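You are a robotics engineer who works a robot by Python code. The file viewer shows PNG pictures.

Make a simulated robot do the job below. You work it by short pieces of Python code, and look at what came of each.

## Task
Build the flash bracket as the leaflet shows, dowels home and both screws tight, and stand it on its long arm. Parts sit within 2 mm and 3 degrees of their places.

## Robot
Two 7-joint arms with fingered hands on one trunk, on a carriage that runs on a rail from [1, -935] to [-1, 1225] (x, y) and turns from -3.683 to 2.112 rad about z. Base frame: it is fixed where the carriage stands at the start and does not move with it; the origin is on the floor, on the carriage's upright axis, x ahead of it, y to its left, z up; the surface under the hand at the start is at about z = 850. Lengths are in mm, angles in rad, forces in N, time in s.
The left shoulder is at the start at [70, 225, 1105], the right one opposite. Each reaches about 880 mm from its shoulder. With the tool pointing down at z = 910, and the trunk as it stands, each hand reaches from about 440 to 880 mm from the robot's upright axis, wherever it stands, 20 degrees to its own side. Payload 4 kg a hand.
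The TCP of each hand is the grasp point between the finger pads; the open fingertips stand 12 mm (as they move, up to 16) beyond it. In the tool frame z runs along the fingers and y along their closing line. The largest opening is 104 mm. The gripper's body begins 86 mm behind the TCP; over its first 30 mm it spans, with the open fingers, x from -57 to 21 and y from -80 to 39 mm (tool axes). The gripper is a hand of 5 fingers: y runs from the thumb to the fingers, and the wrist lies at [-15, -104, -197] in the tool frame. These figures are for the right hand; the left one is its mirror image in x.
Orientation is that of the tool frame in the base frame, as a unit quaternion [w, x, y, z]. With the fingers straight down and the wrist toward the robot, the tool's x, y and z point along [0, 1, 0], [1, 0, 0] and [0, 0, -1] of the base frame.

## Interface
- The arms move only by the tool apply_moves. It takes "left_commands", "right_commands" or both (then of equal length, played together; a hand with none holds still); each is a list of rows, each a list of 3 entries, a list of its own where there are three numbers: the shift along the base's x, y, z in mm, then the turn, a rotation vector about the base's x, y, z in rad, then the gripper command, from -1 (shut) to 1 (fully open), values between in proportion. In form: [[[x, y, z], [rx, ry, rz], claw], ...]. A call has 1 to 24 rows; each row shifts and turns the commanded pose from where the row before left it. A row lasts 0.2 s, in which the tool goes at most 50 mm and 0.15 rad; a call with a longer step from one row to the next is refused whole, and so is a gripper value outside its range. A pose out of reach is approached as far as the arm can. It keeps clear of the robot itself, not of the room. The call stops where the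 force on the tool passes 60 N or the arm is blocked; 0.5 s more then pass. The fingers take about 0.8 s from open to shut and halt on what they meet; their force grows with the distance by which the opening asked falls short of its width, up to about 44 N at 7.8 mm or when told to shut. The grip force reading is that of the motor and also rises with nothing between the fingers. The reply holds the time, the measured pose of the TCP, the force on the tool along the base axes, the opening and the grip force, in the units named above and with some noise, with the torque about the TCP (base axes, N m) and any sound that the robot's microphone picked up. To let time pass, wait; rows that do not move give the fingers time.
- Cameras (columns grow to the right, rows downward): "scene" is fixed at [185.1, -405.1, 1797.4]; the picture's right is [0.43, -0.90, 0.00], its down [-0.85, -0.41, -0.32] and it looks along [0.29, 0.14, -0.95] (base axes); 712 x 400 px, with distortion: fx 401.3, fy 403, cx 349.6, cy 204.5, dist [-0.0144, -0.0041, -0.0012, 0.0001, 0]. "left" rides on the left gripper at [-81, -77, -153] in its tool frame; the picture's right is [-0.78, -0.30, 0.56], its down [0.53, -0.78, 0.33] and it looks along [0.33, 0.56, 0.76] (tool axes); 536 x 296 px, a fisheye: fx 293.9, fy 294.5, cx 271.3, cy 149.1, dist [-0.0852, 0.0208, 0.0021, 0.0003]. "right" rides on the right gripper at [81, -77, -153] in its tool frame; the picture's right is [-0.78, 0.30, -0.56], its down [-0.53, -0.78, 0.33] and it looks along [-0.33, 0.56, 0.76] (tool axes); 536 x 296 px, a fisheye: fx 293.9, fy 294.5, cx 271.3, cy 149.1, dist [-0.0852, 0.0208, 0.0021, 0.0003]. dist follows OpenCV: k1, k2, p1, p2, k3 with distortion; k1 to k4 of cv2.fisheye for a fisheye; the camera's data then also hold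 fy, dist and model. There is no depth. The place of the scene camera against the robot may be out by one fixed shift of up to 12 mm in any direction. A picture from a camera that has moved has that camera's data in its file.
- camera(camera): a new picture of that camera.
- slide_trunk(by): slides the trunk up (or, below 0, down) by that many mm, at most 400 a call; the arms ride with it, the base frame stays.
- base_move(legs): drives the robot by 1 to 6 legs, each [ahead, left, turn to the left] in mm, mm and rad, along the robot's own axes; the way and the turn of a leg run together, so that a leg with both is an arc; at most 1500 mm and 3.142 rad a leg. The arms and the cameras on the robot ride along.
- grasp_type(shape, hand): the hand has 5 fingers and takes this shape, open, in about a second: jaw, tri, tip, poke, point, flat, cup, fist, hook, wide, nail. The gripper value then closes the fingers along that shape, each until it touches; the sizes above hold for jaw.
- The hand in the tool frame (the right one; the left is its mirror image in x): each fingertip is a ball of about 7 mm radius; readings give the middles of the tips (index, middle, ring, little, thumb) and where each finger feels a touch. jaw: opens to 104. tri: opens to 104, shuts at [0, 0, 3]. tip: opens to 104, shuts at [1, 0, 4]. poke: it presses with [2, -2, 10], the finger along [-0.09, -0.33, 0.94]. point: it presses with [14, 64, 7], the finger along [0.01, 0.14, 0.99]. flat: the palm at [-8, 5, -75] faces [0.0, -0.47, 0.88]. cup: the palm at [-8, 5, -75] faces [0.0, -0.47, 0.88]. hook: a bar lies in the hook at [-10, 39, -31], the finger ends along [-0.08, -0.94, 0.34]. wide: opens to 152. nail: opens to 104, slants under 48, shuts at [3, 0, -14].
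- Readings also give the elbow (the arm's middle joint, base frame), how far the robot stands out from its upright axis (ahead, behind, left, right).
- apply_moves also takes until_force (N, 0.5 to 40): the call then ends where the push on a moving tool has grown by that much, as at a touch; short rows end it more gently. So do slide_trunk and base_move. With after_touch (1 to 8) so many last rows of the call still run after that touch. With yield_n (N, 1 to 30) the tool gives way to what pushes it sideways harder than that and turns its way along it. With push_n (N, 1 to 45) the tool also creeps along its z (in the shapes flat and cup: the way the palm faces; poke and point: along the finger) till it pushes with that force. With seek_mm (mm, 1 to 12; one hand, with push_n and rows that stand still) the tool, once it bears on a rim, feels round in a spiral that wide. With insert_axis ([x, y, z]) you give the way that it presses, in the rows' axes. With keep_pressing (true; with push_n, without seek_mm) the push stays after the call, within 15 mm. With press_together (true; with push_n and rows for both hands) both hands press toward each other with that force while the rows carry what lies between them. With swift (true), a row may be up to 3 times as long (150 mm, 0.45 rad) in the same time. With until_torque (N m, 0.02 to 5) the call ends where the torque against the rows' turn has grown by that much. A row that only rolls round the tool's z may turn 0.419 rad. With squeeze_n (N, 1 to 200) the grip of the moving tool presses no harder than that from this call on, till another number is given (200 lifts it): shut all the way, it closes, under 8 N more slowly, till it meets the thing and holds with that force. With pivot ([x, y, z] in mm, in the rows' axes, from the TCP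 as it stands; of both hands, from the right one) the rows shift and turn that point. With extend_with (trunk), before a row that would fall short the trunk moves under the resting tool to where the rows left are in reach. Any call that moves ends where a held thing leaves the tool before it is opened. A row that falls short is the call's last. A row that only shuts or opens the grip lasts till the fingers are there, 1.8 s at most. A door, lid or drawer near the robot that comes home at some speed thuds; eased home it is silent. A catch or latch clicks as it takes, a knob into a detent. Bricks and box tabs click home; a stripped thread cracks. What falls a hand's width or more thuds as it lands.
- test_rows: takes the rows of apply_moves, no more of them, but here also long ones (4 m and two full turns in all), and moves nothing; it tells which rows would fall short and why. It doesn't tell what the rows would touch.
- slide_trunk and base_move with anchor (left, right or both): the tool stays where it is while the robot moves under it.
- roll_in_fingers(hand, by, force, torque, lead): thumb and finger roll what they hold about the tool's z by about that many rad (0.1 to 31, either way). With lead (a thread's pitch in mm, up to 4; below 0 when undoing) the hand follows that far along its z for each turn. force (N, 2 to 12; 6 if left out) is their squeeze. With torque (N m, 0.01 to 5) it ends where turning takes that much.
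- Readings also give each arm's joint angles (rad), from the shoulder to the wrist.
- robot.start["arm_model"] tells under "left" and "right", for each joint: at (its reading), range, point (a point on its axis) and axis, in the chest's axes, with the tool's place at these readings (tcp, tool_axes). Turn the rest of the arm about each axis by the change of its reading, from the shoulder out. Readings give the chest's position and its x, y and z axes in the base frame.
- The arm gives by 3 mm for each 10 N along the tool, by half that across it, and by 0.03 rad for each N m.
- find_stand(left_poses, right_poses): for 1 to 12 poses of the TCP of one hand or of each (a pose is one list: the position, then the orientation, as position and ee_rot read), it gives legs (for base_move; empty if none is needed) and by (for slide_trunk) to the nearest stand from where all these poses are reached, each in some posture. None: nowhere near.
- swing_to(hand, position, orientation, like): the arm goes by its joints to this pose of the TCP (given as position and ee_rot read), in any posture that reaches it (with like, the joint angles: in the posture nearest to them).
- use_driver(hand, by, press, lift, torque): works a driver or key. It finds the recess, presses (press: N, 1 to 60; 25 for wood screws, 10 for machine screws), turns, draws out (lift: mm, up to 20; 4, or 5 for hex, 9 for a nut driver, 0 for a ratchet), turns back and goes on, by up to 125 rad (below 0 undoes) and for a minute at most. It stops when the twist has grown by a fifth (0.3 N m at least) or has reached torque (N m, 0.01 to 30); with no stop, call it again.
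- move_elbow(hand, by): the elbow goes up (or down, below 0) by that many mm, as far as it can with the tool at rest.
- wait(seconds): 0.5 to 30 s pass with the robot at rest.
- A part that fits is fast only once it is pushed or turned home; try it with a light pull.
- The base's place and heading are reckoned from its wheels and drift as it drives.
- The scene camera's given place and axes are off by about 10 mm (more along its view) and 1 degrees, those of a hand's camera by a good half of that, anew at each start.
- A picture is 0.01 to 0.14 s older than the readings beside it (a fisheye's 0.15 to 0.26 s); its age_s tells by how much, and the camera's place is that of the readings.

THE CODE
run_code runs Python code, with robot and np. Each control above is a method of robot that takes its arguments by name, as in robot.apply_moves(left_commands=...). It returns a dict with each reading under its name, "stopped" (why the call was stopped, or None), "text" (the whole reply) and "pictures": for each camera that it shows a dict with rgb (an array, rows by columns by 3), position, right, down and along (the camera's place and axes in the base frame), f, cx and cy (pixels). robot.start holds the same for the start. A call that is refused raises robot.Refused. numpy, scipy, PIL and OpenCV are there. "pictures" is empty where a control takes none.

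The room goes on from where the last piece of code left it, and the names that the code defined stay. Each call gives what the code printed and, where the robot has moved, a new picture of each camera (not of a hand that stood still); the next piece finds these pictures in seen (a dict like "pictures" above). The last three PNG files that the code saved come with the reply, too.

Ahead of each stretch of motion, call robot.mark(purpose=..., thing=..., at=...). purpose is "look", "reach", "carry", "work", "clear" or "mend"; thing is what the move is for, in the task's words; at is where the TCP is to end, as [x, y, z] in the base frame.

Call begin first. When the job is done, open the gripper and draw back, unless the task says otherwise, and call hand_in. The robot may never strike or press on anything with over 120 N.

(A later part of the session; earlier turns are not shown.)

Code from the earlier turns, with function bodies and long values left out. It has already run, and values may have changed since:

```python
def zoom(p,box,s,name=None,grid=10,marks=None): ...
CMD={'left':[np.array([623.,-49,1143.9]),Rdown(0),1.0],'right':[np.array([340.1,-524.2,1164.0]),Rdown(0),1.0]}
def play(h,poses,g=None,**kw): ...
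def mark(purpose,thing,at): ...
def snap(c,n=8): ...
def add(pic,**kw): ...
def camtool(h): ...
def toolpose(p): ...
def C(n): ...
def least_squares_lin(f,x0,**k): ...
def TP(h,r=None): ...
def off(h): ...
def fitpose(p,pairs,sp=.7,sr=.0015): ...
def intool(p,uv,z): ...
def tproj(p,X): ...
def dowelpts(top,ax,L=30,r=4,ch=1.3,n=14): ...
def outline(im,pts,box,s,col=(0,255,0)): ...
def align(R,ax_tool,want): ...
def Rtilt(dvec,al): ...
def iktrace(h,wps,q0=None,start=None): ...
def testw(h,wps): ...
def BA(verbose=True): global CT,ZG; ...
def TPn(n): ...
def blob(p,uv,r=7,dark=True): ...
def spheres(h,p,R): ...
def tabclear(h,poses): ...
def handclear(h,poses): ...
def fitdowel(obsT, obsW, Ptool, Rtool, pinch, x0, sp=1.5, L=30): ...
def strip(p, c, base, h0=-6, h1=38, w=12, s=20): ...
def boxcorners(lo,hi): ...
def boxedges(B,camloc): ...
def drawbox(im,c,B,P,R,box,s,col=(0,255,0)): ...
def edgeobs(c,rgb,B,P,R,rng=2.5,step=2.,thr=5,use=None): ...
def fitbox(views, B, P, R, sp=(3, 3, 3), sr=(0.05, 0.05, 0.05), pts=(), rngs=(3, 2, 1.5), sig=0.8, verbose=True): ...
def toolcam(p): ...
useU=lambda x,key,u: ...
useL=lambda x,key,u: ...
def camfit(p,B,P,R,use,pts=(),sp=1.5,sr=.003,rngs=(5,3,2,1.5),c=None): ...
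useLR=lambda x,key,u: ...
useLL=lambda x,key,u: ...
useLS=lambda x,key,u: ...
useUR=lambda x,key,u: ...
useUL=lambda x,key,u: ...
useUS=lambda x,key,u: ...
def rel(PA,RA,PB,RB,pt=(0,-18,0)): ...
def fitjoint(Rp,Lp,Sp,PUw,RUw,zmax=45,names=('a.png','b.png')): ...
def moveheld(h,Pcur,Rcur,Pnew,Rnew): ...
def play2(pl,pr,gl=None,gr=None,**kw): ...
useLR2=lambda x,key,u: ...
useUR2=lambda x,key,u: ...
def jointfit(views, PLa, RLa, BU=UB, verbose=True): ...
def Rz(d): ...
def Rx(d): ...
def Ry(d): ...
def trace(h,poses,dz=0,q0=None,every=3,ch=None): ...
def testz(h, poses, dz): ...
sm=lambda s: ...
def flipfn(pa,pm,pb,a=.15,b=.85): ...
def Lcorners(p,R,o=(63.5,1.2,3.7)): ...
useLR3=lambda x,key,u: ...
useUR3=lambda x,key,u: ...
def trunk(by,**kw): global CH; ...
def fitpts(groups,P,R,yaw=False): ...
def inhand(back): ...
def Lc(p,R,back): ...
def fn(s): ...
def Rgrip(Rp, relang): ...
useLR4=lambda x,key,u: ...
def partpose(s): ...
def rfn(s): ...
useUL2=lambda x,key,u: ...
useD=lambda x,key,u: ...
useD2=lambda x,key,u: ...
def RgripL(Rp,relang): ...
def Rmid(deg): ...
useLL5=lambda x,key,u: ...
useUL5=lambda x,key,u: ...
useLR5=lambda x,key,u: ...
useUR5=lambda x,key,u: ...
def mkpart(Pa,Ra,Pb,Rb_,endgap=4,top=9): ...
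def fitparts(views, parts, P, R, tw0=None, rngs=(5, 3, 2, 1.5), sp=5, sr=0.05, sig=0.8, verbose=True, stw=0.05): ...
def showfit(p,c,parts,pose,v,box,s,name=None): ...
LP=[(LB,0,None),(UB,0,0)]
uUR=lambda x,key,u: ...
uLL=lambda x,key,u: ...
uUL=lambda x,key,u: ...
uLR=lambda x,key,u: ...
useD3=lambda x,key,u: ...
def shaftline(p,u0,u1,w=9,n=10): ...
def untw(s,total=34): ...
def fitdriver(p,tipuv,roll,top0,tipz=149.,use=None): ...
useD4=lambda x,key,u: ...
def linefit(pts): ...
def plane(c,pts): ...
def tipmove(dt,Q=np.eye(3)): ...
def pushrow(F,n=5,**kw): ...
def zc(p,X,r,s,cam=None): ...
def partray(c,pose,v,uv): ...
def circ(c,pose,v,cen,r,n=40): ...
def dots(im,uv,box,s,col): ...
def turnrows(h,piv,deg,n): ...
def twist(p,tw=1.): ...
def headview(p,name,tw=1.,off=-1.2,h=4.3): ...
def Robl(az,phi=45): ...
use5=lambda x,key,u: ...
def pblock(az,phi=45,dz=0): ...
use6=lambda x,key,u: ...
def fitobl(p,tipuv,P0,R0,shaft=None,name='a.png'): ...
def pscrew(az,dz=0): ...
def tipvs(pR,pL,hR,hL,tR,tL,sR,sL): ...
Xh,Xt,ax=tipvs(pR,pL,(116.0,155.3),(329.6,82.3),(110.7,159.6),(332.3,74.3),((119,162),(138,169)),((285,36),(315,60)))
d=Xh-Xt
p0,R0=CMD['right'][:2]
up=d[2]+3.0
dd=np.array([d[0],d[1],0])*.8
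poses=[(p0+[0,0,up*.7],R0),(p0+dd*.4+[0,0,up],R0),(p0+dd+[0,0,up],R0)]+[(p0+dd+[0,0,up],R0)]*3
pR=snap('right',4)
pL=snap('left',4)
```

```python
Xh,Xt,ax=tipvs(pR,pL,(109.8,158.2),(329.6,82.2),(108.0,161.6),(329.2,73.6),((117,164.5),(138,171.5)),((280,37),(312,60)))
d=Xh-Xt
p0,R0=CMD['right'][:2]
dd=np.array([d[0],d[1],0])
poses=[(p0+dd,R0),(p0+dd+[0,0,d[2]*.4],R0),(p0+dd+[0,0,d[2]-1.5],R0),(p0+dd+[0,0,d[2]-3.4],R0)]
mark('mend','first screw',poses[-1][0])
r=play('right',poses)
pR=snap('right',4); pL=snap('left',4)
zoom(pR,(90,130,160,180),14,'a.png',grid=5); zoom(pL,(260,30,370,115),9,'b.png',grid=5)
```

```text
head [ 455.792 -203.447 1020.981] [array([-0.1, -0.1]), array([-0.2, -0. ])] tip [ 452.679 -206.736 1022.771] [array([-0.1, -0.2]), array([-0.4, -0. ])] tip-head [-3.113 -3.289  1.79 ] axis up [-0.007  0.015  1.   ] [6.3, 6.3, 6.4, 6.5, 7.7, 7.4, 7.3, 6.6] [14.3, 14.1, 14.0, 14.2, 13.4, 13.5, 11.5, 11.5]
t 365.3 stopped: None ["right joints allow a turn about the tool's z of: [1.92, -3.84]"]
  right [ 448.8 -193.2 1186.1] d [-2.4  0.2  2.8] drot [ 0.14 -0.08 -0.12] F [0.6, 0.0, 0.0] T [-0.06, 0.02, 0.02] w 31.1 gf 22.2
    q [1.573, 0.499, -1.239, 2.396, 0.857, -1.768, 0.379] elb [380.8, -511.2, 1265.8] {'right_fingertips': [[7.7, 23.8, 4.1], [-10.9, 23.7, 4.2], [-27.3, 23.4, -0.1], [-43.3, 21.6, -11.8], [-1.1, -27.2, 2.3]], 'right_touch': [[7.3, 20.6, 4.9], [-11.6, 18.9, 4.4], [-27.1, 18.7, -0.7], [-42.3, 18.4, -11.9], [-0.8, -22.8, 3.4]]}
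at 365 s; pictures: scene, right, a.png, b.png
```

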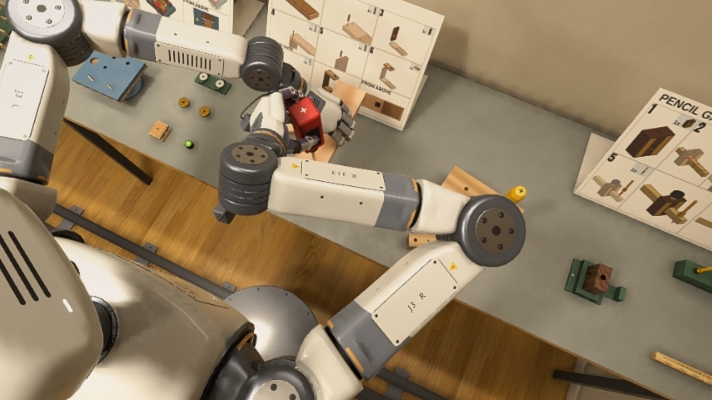

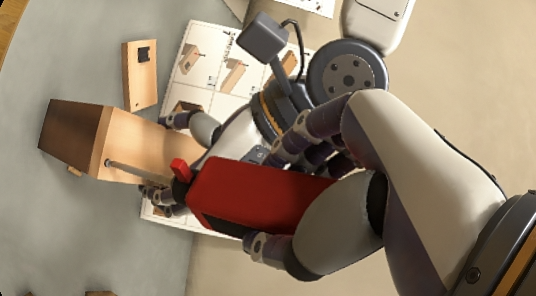

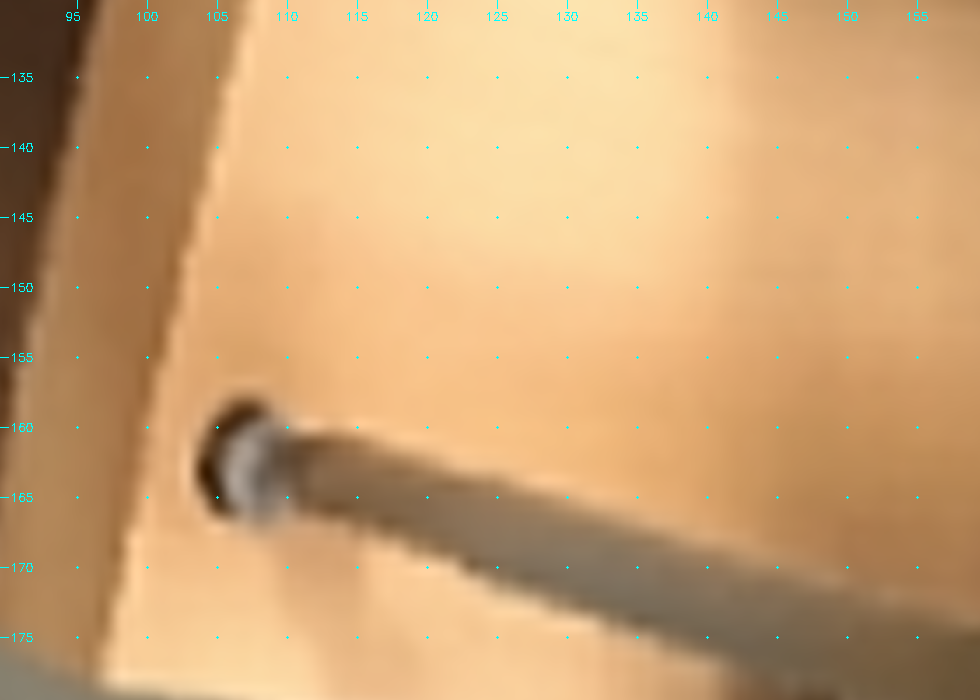

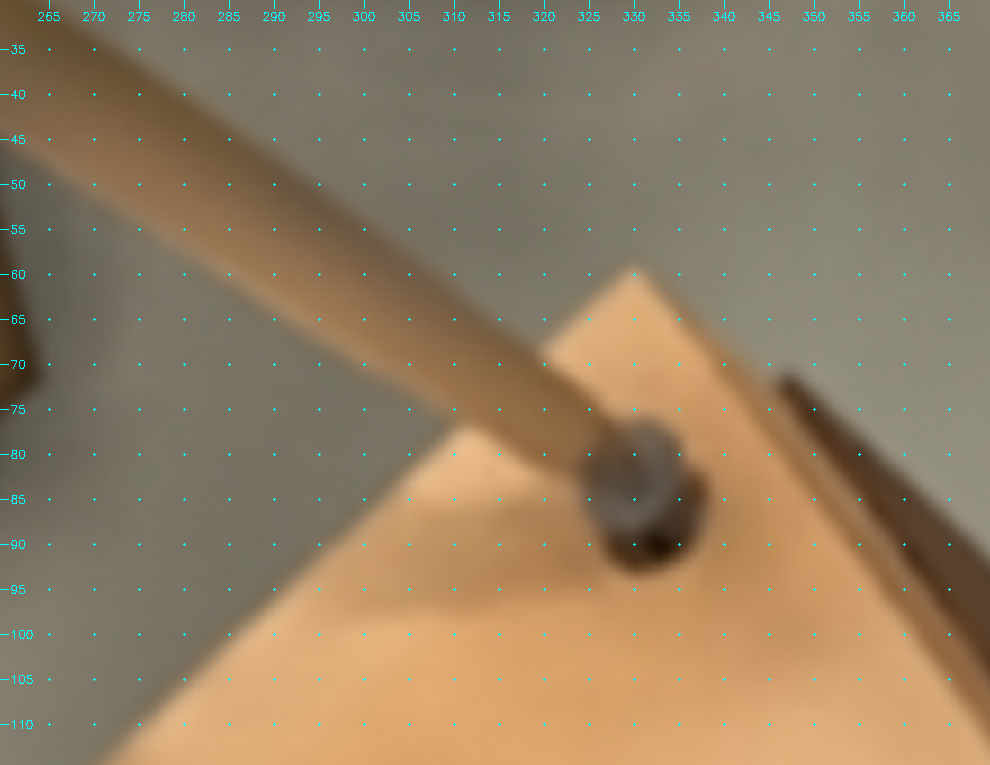

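```python
p0,R0=CMD['right'][:2]
mark('mend','first screw',p0)
r=play('right',[(p0-[0,0,1.0],R0)]*2,g=-1,squeeze_n=200)
try:
    r=pushrow(22,5,keep_pressing=True,insert_axis=[0,0,-1])
except robot.Refused as e:
    print('refused',e)
pR=snap('right',1); pL=snap('left',2)
zoom(pR,(90,90,400,296),4,'a.png'); print(headview(pL,'b.png'))
```

```text
t 366.1 stopped: None ["right joints allow a turn about the tool's z of: [1.92, -3.84]"]
  right [ 447.2 -192.9 1184.9] d [-4.   0.5  2.6] drot [-0.22  0.23 -0.32] F [-1.5, -1.8, 2.7] T [-0.29, 0.28, 0.03] w 25.2 gf 43.5
    q [1.574, 0.497, -1.239, 2.395, 0.866, -1.772, 0.375] elb [376.4, -511.8, 1266.6] {'right_fingertips': [[0.3, 22.9, 3.4], [-12.3, 23.5, 4.2], [-27.5, 21.8, 0.8], [-43.7, 20.5, -12.0], [-1.1, -27.2, 2.3]], 'right_touch': [[0.4, 20.5, 2.7], [-12.1, 19.9, 4.2], [-26.1, 16.4, 1.0], [-44.5, 15.5, -12.9], [-2.0, -22.8, 3.0]]}
t 367.6 stopped: None ["right joints allow a turn about the tool's z of: [1.92, -3.84]"]
  right [ 447.5 -192.3 1180.2] d [-3.7  1.1 -2.1] drot [ 0.45 -0.69  0.6 ] F [-1.3, -0.3, 16.6] T [-0.13, -0.05, 0.38] w 24.3 gf 43.6
    q [1.559, 0.504, -1.251, 2.409, 0.827, -1.754, 0.375] elb [379.6, -512.3, 1261.0] {'right_mean force': [-0.96, -0.58, 12.44], 'right_still pressing with': 22, 'right_fingertips': [[1.1, 22.6, 4.4], [-12.3, 23.5, 4.2], [-28.5, 22.4, 0.4], [-44.8, 22.6, -12.0], [-5.4, -27.5, 3.1]], 'right_touch': [[1.2, 19.4, 4.3], [-12.0, 19.1, 4.9], [-27.5, 17.9, 0.0], [-45.0, 17.9, -11.9], [-5.4, -22.8, 3.2]]}
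  left F [0.8, -1.9, -2.7] T [-0.09, 0.0, -0.19]
d [-0.36 -0.18 -0.13] deg [ 0.32 -1.98 -2.46] sd [0.19 0.16 0.2 ] twist [0.62] sd [0.23] cam [array([-0., -0., -0.])]
[(0, 0, 126, 0.13), (0, 1, 174, 0.48)]
(array([ 455.996, -183.032,  999.469]), array([[ 0.999, -0.039,  0.035],
       [-0.04 , -0.999,  0.005],
       [ 0.034, -0.006, -0.999]]))
at 368 s; pictures: scene, right, a.png, b.png
```

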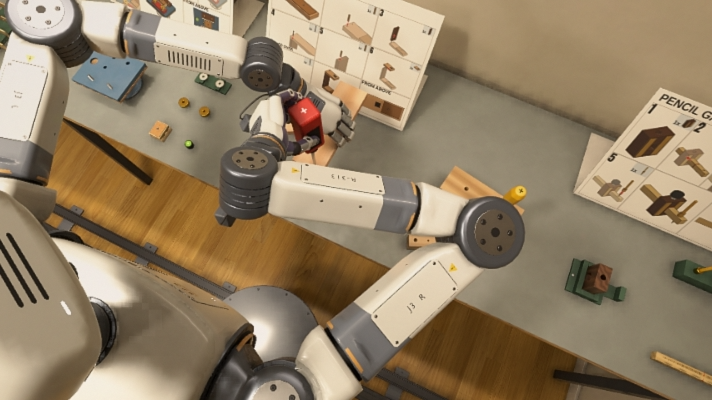

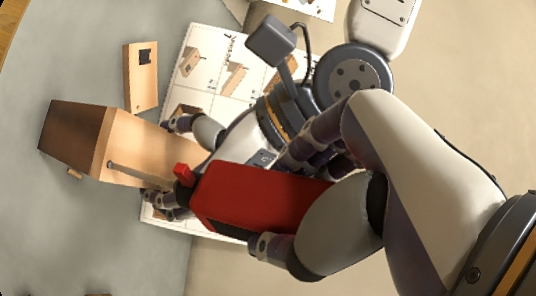

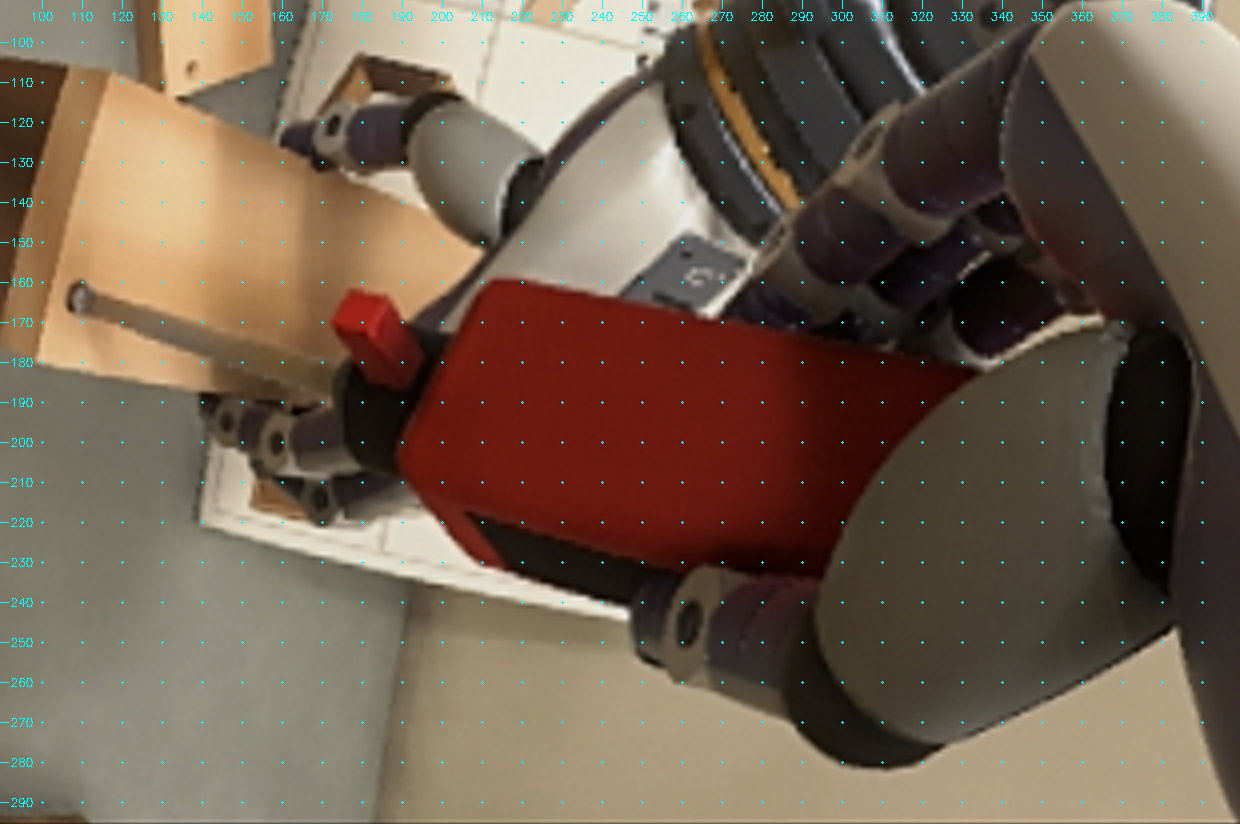

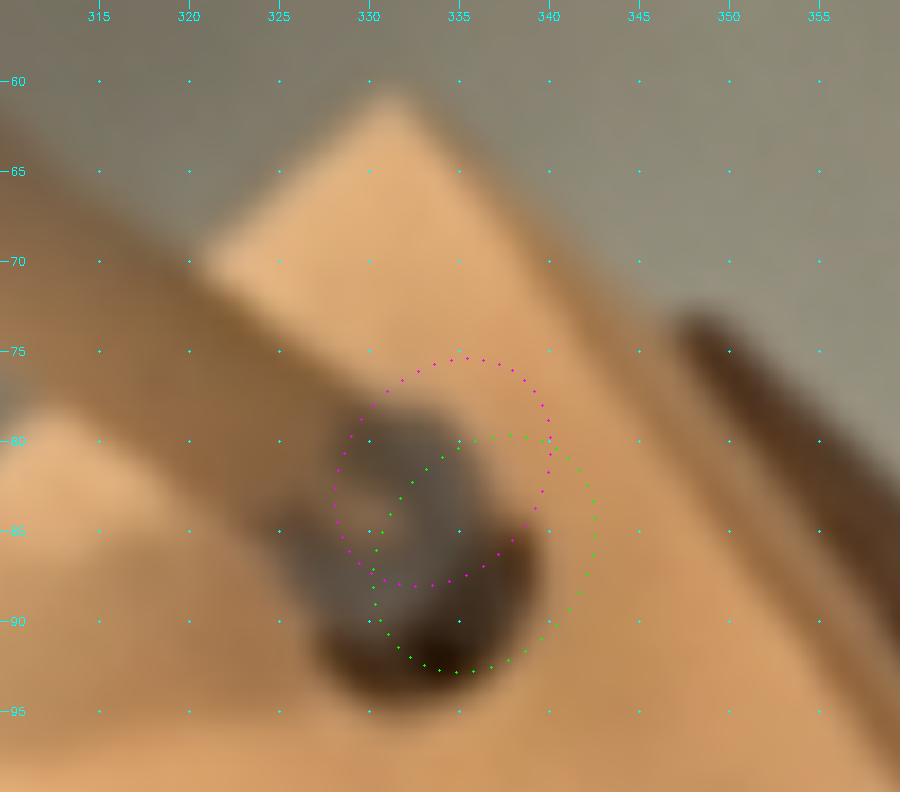

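```python
PpF=np.array([454.8,-186.3,999.3]); RpF=Rz(-0.8)@Ry(-1.0)@np.diag([1.,-1,-1])
r=pushrow(38,7,keep_pressing=True,insert_axis=[0,0,-1])
pR=snap('right',1); pL=snap('left',2)
zoom(pR,(90,90,400,296),4,'a.png'); print(headview(pL,'b.png',1.6))
```

```text
t 369.3 stopped: None ["right joints allow a turn about the tool's z of: [0.524, -3.84]", 'heard: click']
  right [ 447.2 -187.7 1174.2] d [-4.   5.7 -8.1] drot [ 1.47 -1.66  1.26] F [-0.7, 4.4, 27.5] T [0.35, -0.12, 0.7] w 25.3 gf 44.8
    q [1.536, 0.513, -1.269, 2.426, 0.778, -1.73, 0.382] elb [375.2, -514.6, 1253.4] {'right_mean force': [1.18, 3.26, 26.65], 'right_still pressing with': 38, 'right_fingertips': [[5.8, 17.4, 2.2], [-12.3, 20.9, 2.7], [-28.5, 22.4, 0.4], [-44.2, 22.9, -12.0], [-14.5, -30.8, 0.7]], 'right_touch': [[4.9, 14.3, 3.0], [-12.7, 17.0, 3.9], [-29.0, 18.1, -0.6], [-45.2, 18.8, -12.0], [-13.1, -26.7, -1.9]]}
  left F [0.9, -4.5, -3.0] T [-0.11, -0.02, -0.29]
d [0.3  2.   0.22] deg [-0.06 -0.78 -2.12] sd [0.17 0.15 0.19] twist [1.66] sd [0.17] cam [array([0., 0., 0.])]
[(0, 0, 148, 0.11), (0, 1, 192, 0.06)]
(array([ 455.095, -184.297,  999.518]), array([[ 0.998, -0.051,  0.031],
       [-0.051, -0.999, -0.002],
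       [ 0.031,  0.001, -1.   ]]))
at 369 s; pictures: scene, right, a.png, b.png
```

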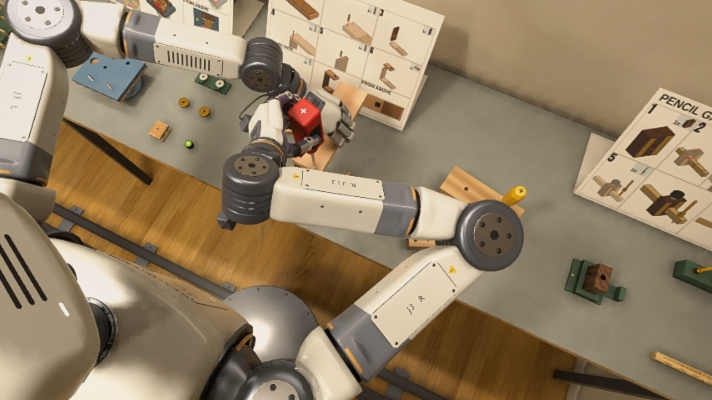

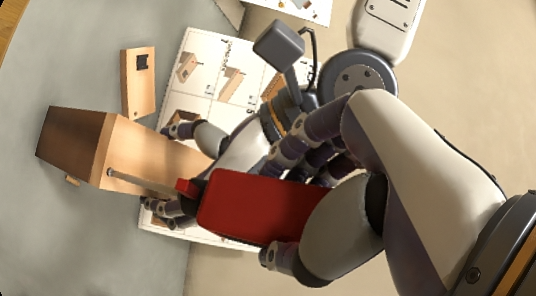

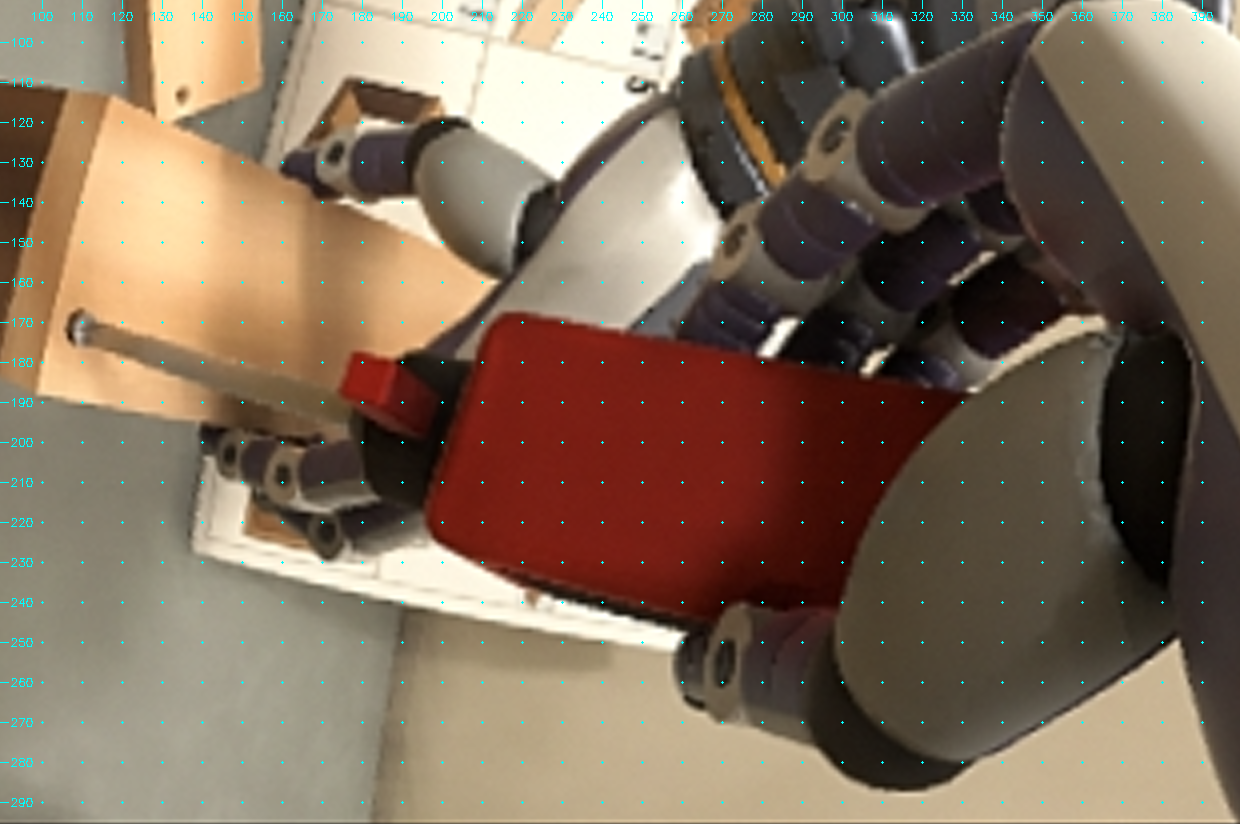

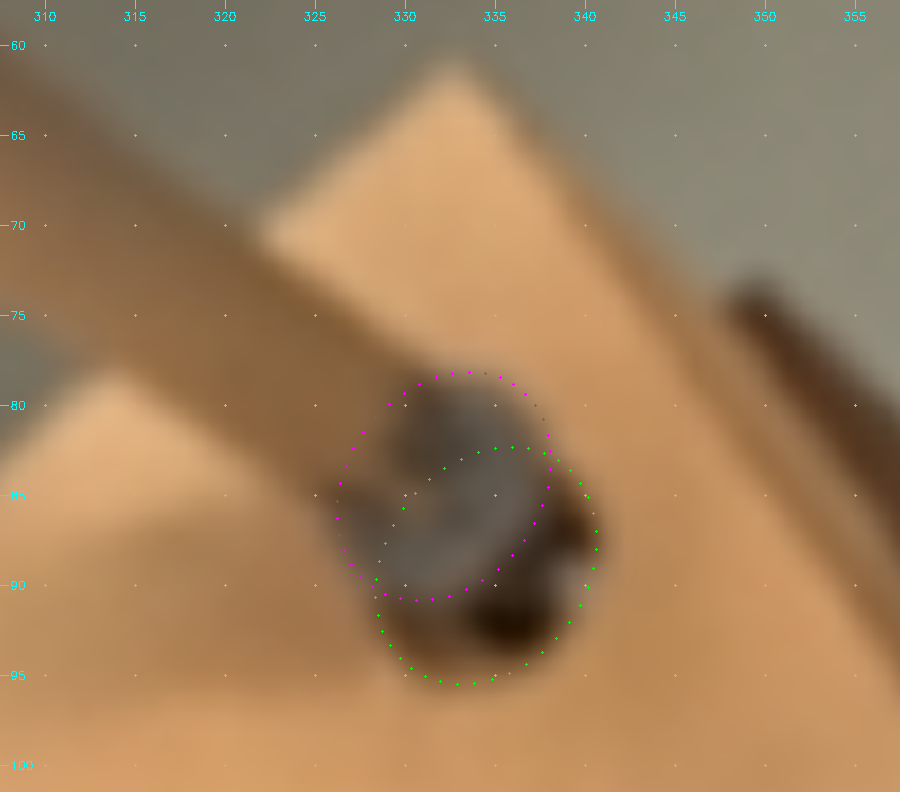

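```python
PpF=np.array([455.,-185.,999.4]); RpF=Rz(-2)@Ry(-1.5)@np.diag([1.,-1,-1])
p0,R0=CMD['right'][:2]; PIVR=p0+R0@np.array([112.5,-0.5,122.5]); print(PIVR)
ps=turnrows('right',PIVR,40,8)
mark('mend','first screw',ps[-1][0])
r=play('right',ps+[ps[-1]],push_n=30,keep_pressing=True,insert_axis=[0,0,-1]); print('left',r['left_force'],r['left_ft_torque'])
pR=snap('right',1); pL=snap('left',3)
zoom(pR,(90,90,400,296),4,'a.png'); print(headview(pL,'b.png',1.6))
```

```text
[ 453.343 -203.385 1016.336]
t 371.3 stopped: None ["right joints allow a turn about the tool's z of: [0.349, -4.014]"]
  right [ 440.5 -195.6 1175.4] d [-4.8  1.6 -6.9] drot [ 0.39 -1.3  -1.15] F [-1.8, 1.5, 27.2] T [-0.14, -0.12, -0.51] w 25.2 gf 44.3
    q [1.435, 0.897, -1.145, 2.421, 1.206, -1.051, -0.414] elb [294.2, -621.0, 1233.9] {'right_still pressing with': 30, 'right_fingertips': [[4.8, 21.5, 3.4], [-12.3, 22.1, 3.6], [-28.5, 22.4, 0.4], [-44.2, 22.9, -12.0], [-10.7, -27.7, 1.3]], 'right_touch': [[5.5, 18.1, 4.1], [-12.5, 17.3, 4.0], [-27.7, 18.7, -0.5], [-44.3, 19.5, -12.1], [-11.4, -24.2, 0.6]]}
left [-1.1, 4.4, -5.1] [0.36, 0.02, 0.15]
d [-0.54 -1.33  0.64] deg [1.1  1.39 5.43] sd [0.17 0.15 0.19] twist [-2.11] sd [0.18] cam [array([-0., -0.,  0.])]
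[(0, 0, 143, 0.15), (0, 1, 200, 0.09)]
(array([ 454.459, -186.328, 1000.039]), array([[ 0.998,  0.06 ,  0.001],
       [ 0.06 , -0.998,  0.02 ],
       [ 0.002, -0.02 , -1.   ]]))
at 371 s; pictures: scene, right, left, a.png, b.png
```

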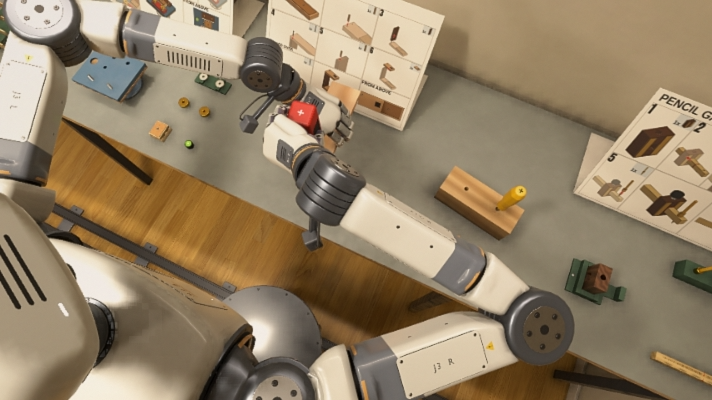

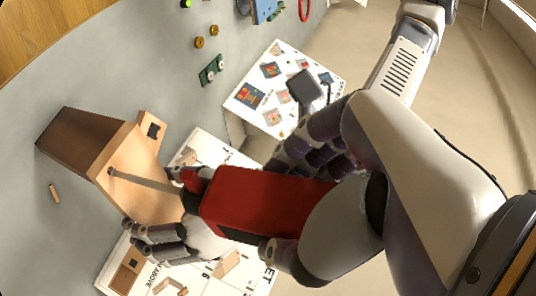

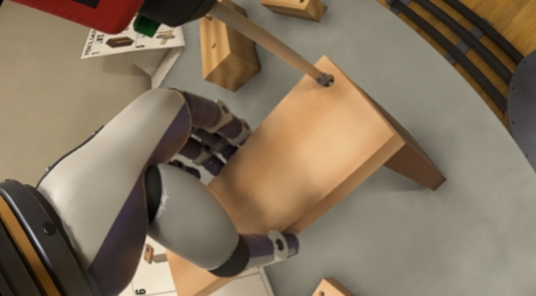

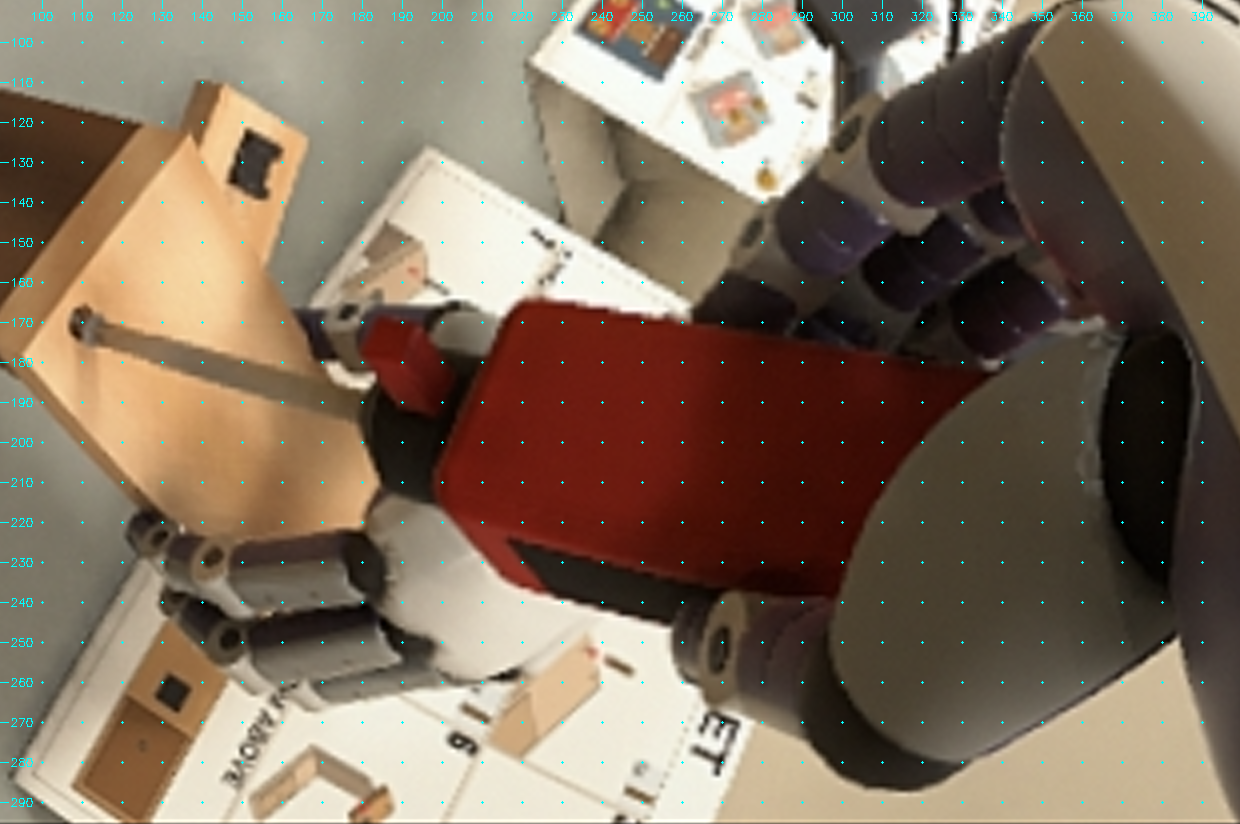

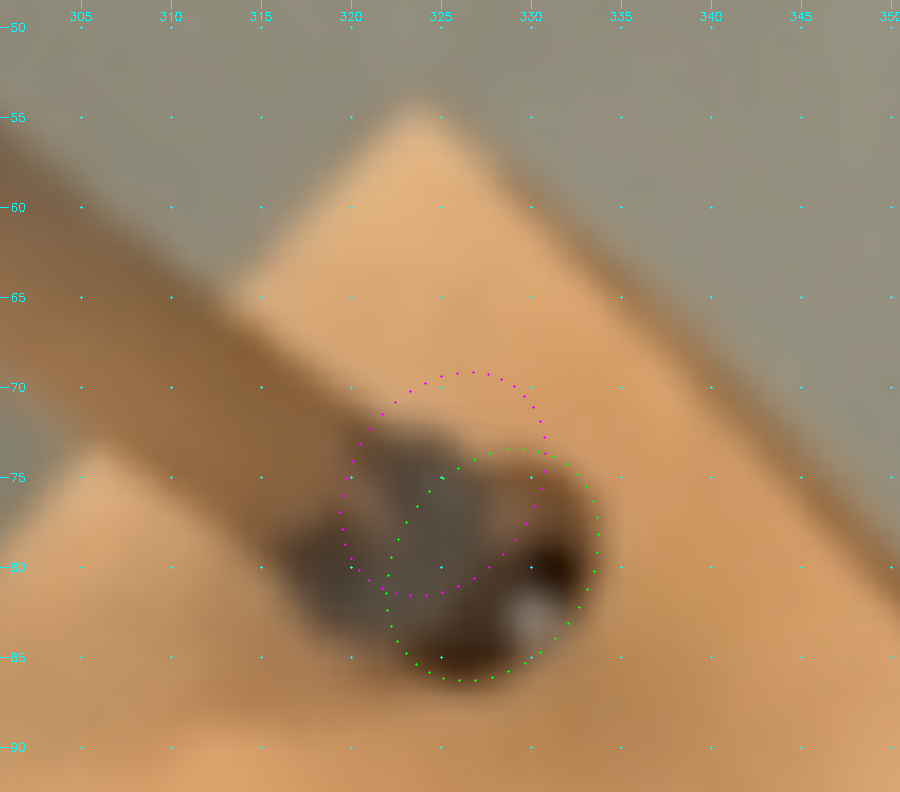

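```python
PpF=np.array([454.5,-186.3,999.8]); RpF=Rz(3.2)@np.diag([1.,-1,-1])
def lmom(r):
    F=np.array(r['left_force']); return round((82*F[1]-22*F[0])/1000+r['left_ft_torque'][2],2)
for k in range(2):
    ps=turnrows('right',PIVR,22,4)
    mark('mend','first screw',ps[-1][0])
    r=play('right',ps+[ps[-1]],push_n=30,keep_pressing=True,insert_axis=[0,0,-1]); print('left',r['left_force'],r['left_ft_torque'],lmom(r))
    if r['stopped'] or abs(r['right_ft_torque'][2])>0.95: break
pR=snap('right',1); pL=snap('left',3)
zoom(pR,(90,90,400,296),4,'a.png'); print(headview(pL,'b.png',-2,off=1.2))
```

```text
t 372.6 stopped: None ["right joints allow a turn about the tool's z of: [0.873, -3.316]"]
  right [ 438.5 -200.2 1173.9] d [-5.1  0.4 -8.4] drot [ 0.75 -1.04 -0.85] F [-1.4, 0.9, 26.4] T [-0.01, -0.2, -0.33] w 25.2 gf 44.2
    q [1.365, 0.981, -1.091, 2.271, 1.731, -0.923, -1.14] elb [272.7, -637.0, 1224.6] {'right_still pressing with': 30, 'right_fingertips': [[4.5, 20.4, 4.3], [-12.3, 22.1, 3.6], [-28.5, 22.4, 0.4], [-44.2, 22.9, -12.0], [-10.7, -27.7, 1.3]], 'right_touch': [[3.7, 18.1, 4.3], [-12.2, 18.0, 3.6], [-27.7, 19.6, -0.1], [-43.5, 19.4, -11.9], [-10.5, -23.8, 1.3]]}
left [-1.2, 0.4, -7.8] [-0.06, 0.02, 0.29] 0.35
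t 373.9 stopped: None ["right joints allow a turn about the tool's z of: [1.047, -2.793]"]
  right [ 439.  -203.4 1173.8] d [-4.2  1.1 -8.5] drot [ 0.98 -0.71 -0.76] F [-2.3, 0.6, 27.7] T [0.04, -0.18, -0.27] w 25.2 gf 43.9
    q [1.285, 0.909, -1.002, 2.053, 2.117, -1.159, -1.71] elb [285.2, -622.7, 1209.2] {'right_still pressing with': 30, 'right_fingertips': [[4.5, 20.4, 4.3], [-12.3, 22.1, 3.6], [-28.5, 22.4, 0.4], [-44.2, 22.9, -12.0], [-11.4, -27.8, 1.4]], 'right_touch': [[4.3, 18.3, 4.0], [-11.0, 18.5, 3.9], [-28.0, 19.3, -0.5], [-44.0, 18.5, -11.4], [-11.1, -23.4, 0.9]]}
left [-2.5, 1.0, -8.9] [-0.1, 0.02, 0.2] 0.34
d [ 0.63  1.71 -0.94] deg [ 0.16 -0.19 -3.17] sd [0.17 0.15 0.19] twist [-2.4] sd [0.18] cam [array([ 0.,  0., -0.])]
[(0, 0, 146, 0.13), (0, 1, 184, 0.08)]
(array([ 455.13 , -184.594,  998.86 ]), array([[ 1.   ,  0.001,  0.003],
       [ 0.001, -1.   ,  0.003],
       [ 0.003, -0.003, -1.   ]]))
at 374 s; pictures: scene, right, a.png, b.png
```

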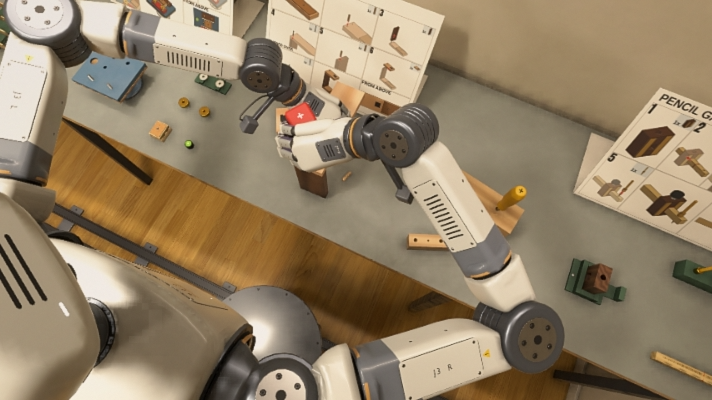

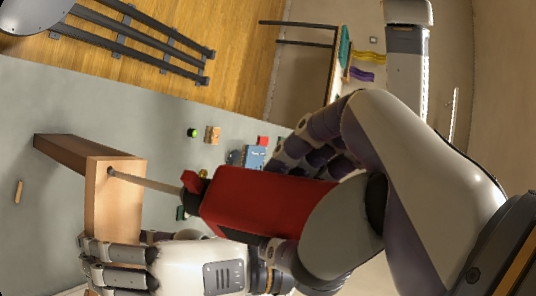

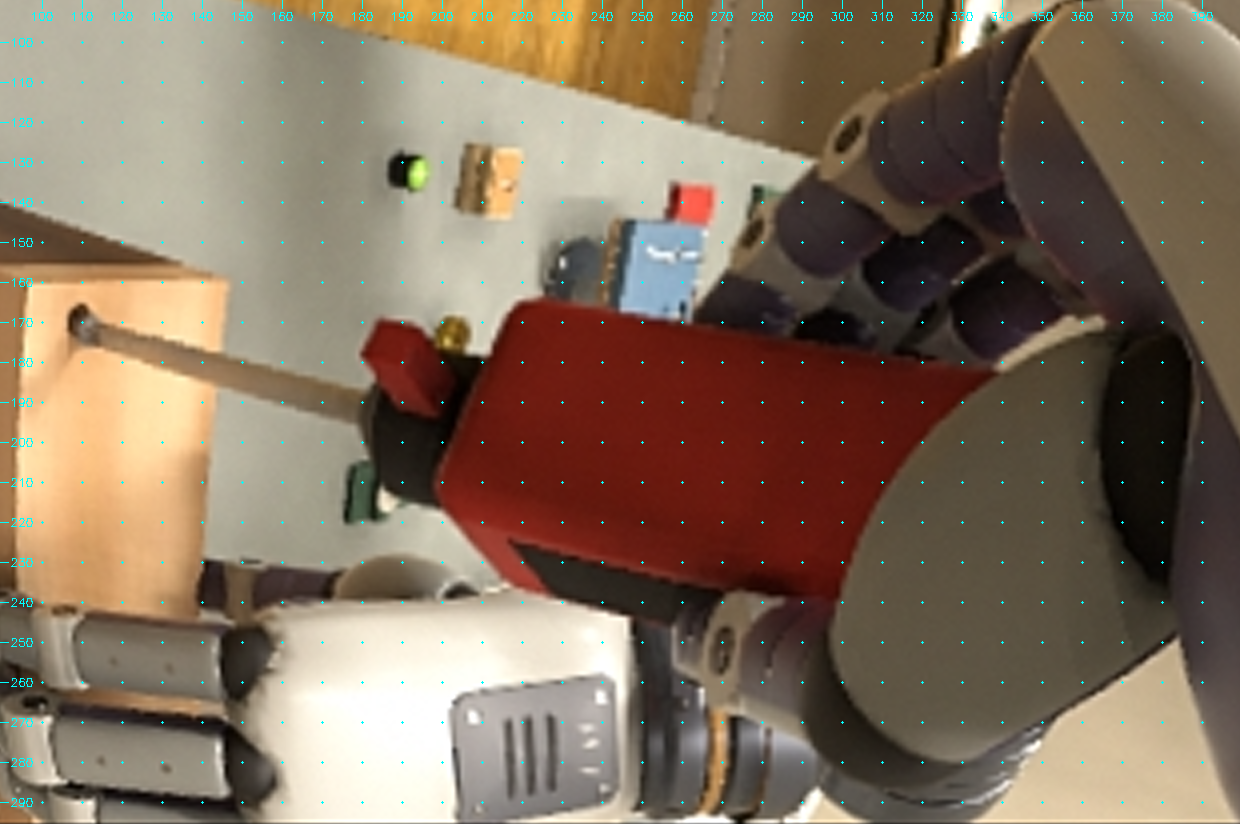

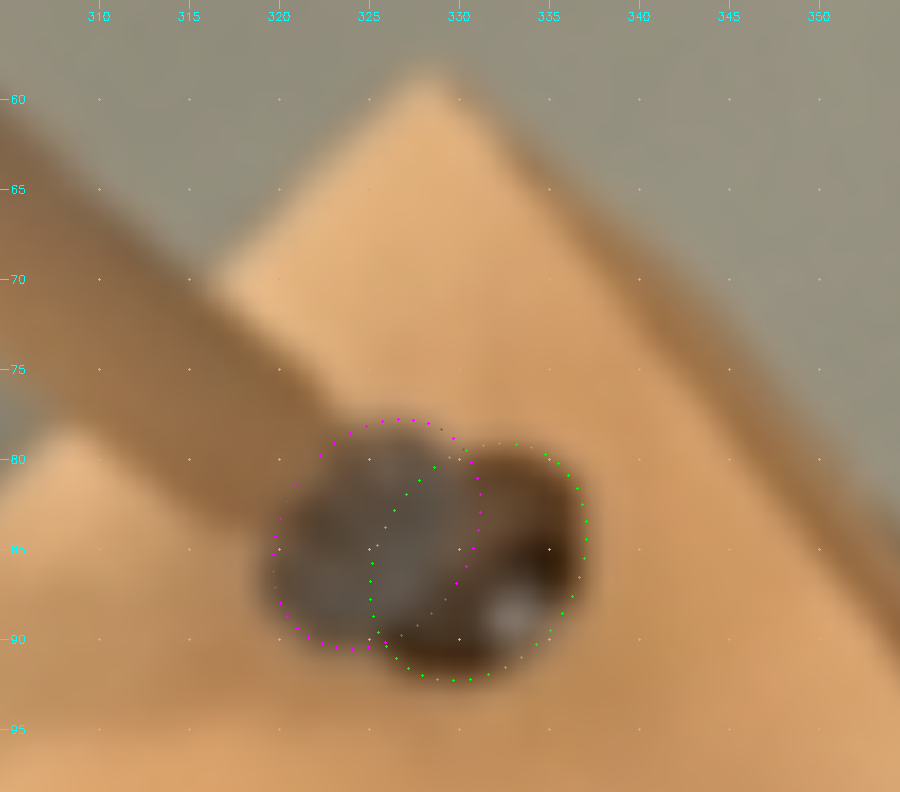

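```python
PpF=np.array([455.1,-185.,999.]); RpF=Rz(0.)@np.diag([1.,-1,-1])
p0,R0=CMD['left'][:2]; mark('mend','long arm',p0-[0,0,2])
r=play('left',[(p0-[0,0,2.],R0)])
def tw_now(tw0,n=3):
    global pL,PpF,RpF
    pL=snap('left',n); c=C(pL); best=None
    (Pq,Rq),ps=fitparts([(c,pL['rgb'],[uLL,uUL],.5)],LP,PpF,RpF,tw0=[tw0],rngs=(7,5,3,2,1.5))
    PpF,RpF=Pq,Rq; Q=Rq.T@ps(1)[1]; t=np.degrees(np.arctan2(Q[1,0],Q[0,0])); print('twist',round(t,2),'P',Pq.round(1),'yaw',np.degrees(np.arctan2(Rq[1,0],Rq[0,0])).round(2),'Z',Rq[:,2].round(3)); return t
TW=-2.4
for k in range(3):
    ps=turnrows('right',PIVR,-8,2)
    mark('mend','first screw',ps[-1][0])
    r=play('right',ps+[ps[-1]]*2,push_n=32,keep_pressing=True,insert_axis=[0,0,-1]); print('left',r['left_force'],r['left_ft_torque'],lmom(r))
    TW=tw_now(TW)
    if r['stopped'] or TW>-1.5: break
print(headview(pL,'b.png',TW,off=-(TW+.3)*.63,h=4.5))
```

```text
t 374.4 stopped: None ["left joints allow a turn about the tool's z of: [2.618, -0.175]"]
  left [ 534.8 -180.4 1012.3] d [-1.3  0.5  2.6] drot [-0.23  0.06  0.22] F [0.3, 0.8, -5.7] T [-0.1, 0.03, 0.23] w 52.0 gf 44.0
    q [1.733, 0.398, -1.939, 1.639, 1.887, -0.613, -0.583] elb [388.7, 199.1, 1303.8] {'left_fingertips': [[-6.2, 43.3, 3.8], [10.2, 42.4, 4.4], [25.8, 42.1, 0.1], [42.8, 38.2, -12.6], [-0.1, -35.5, 3.5]], 'left_touch': [[-6.2, 39.4, 3.7], [10.2, 38.3, 4.1], [26.0, 38.6, 0.1], None, [0.6, -31.2, 2.1]]}
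t 375.7 stopped: None ["right joints allow a turn about the tool's z of: [0.873, -2.967]"]
  right [ 437.5 -202.5 1173. ] d [-5.7  0.6 -9.3] drot [ 1.23 -1.   -0.34] F [-3.1, 1.8, 28.1] T [0.16, -0.14, 0.0] w 25.2 gf 44.4
    q [1.292, 0.944, -1.016, 2.133, 2.011, -1.058, -1.55] elb [276.9, -632.2, 1208.7] {'right_mean force': [-2.68, 0.91, 27.9], 'right_still pressing with': 32, 'right_fingertips': [[4.5, 20.4, 4.3], [-12.3, 22.1, 3.6], [-27.7, 24.4, 0.3], [-44.4, 23.5, -11.8], [-11.4, -27.8, 1.4]], 'right_touch': [[3.9, 16.8, 4.3], [-12.6, 17.8, 3.7], [-28.0, 19.0, 0.0], [-43.5, 20.2, -12.4], [-11.6, -23.6, 1.5]]}
left [2.1, -1.3, -4.7] [-0.15, 0.0, 0.21] 0.06
d [0.87 0.95 0.4 ] deg [ 0.16 -0.13 -1.07] sd [0.17 0.15 0.19] twist [-2.41] sd [0.18] cam [array([0., 0., 0.])]
[(0, 0, 147, 0.11), (0, 1, 188, 0.08)]
twist -2.41 P [ 456.  -184.1  999.4] yaw -1.07 Z [ 0.002  0.003 -1.   ]
t 376.6 stopped: None ["right joints allow a turn about the tool's z of: [1.047, -3.142]"]
  right [ 436.3 -198.7 1172.5] d [-7.   3.  -9.8] drot [ 0.95 -0.85  0.41] F [-3.6, 2.2, 28.4] T [0.25, -0.12, 0.32] w 25.0 gf 44.1
    q [1.311, 0.965, -1.04, 2.208, 1.88, -0.977, -1.354] elb [272.5, -635.1, 1216.0] {'right_mean force': [-2.97, 2.17, 28.58], 'right_still pressing with': 32, 'right_fingertips': [[5.4, 20.2, 2.9], [-12.3, 22.1, 3.6], [-27.7, 24.4, 0.3], [-44.4, 23.5, -11.8], [-13.5, -28.1, 1.3]], 'right_touch': [[4.2, 16.8, 2.6], [-12.4, 17.9, 4.1], [-28.0, 19.4, -0.1], [-43.6, 19.8, -11.6], [-12.5, -23.6, 0.1]]}
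left [1.4, -2.0, -4.5] [-0.16, 0.03, 0.13] -0.06
d [ 0.22 -0.19 -0.11] deg [-0.04 -0.07 -0.33] sd [0.17 0.15 0.19] twist [-2.36] sd [0.18] cam [array([ 0., -0., -0.])]
[(0, 0, 148, 0.11), (0, 1, 185, 0.07)]
twist -2.36 P [ 456.2 -184.2  999.3] yaw -1.4 Z [ 0.004  0.002 -1.   ]
t 377.6 stopped: None ["right joints allow a turn about the tool's z of: [0.873, -3.316]"]
  right [ 437.3 -198.5 1172.7] d [-6.4  1.8 -9.6] drot [ 1.18 -1.39  0.29] F [-2.6, 1.9, 27.6] T [0.26, -0.13, 0.32] w 25.0 gf 43.9
    q [1.339, 0.976, -1.07, 2.283, 1.7, -0.922, -1.11] elb [274.2, -636.9, 1217.4] {'right_mean force': [-2.68, 2.83, 28.75], 'right_still pressing with': 32, 'right_fingertips': [[5.4, 20.2, 2.9], [-12.3, 22.1, 3.6], [-27.7, 24.4, 0.3], [-44.4, 23.5, -11.8], [-13.5, -28.1, 1.3]], 'right_touch': [[4.4, 17.2, 3.4], [-11.7, 18.3, 3.1], [-28.0, 19.2, 0.1], [-44.1, 20.6, -11.9], [-13.4, -23.4, 0.4]]}
left [2.1, -2.2, -4.0] [-0.14, 0.0, 0.08] -0.15
d [-0.9   0.02  0.05] deg [-0.06  0.04 -0.12] sd [0.17 0.15 0.19] twist [-2.32] sd [0.18] cam [array([-0.,  0.,  0.])]
[(0, 0, 147, 0.1), (0, 1, 185, 0.07)]
twist -2.32 P [ 455.3 -184.2  999.3] yaw -1.51 Z [ 0.003  0.001 -1.   ]
d [-0.02 -0.    0.  ] deg [-0.  0. -0.] sd [0.17 0.15 0.19] twist [-2.32] sd [0.18] cam [array([-0., -0.,  0.])]
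[(0, 0, 147, 0.1), (0, 1, 185, 0.07)]
(array([ 455.273, -184.22 ,  999.329]), array([[ 1.   , -0.026,  0.003],
       [-0.026, -1.   ,  0.001],
       [ 0.003, -0.001, -1.   ]]))
at 378 s; pictures: scene, right, b.png
```

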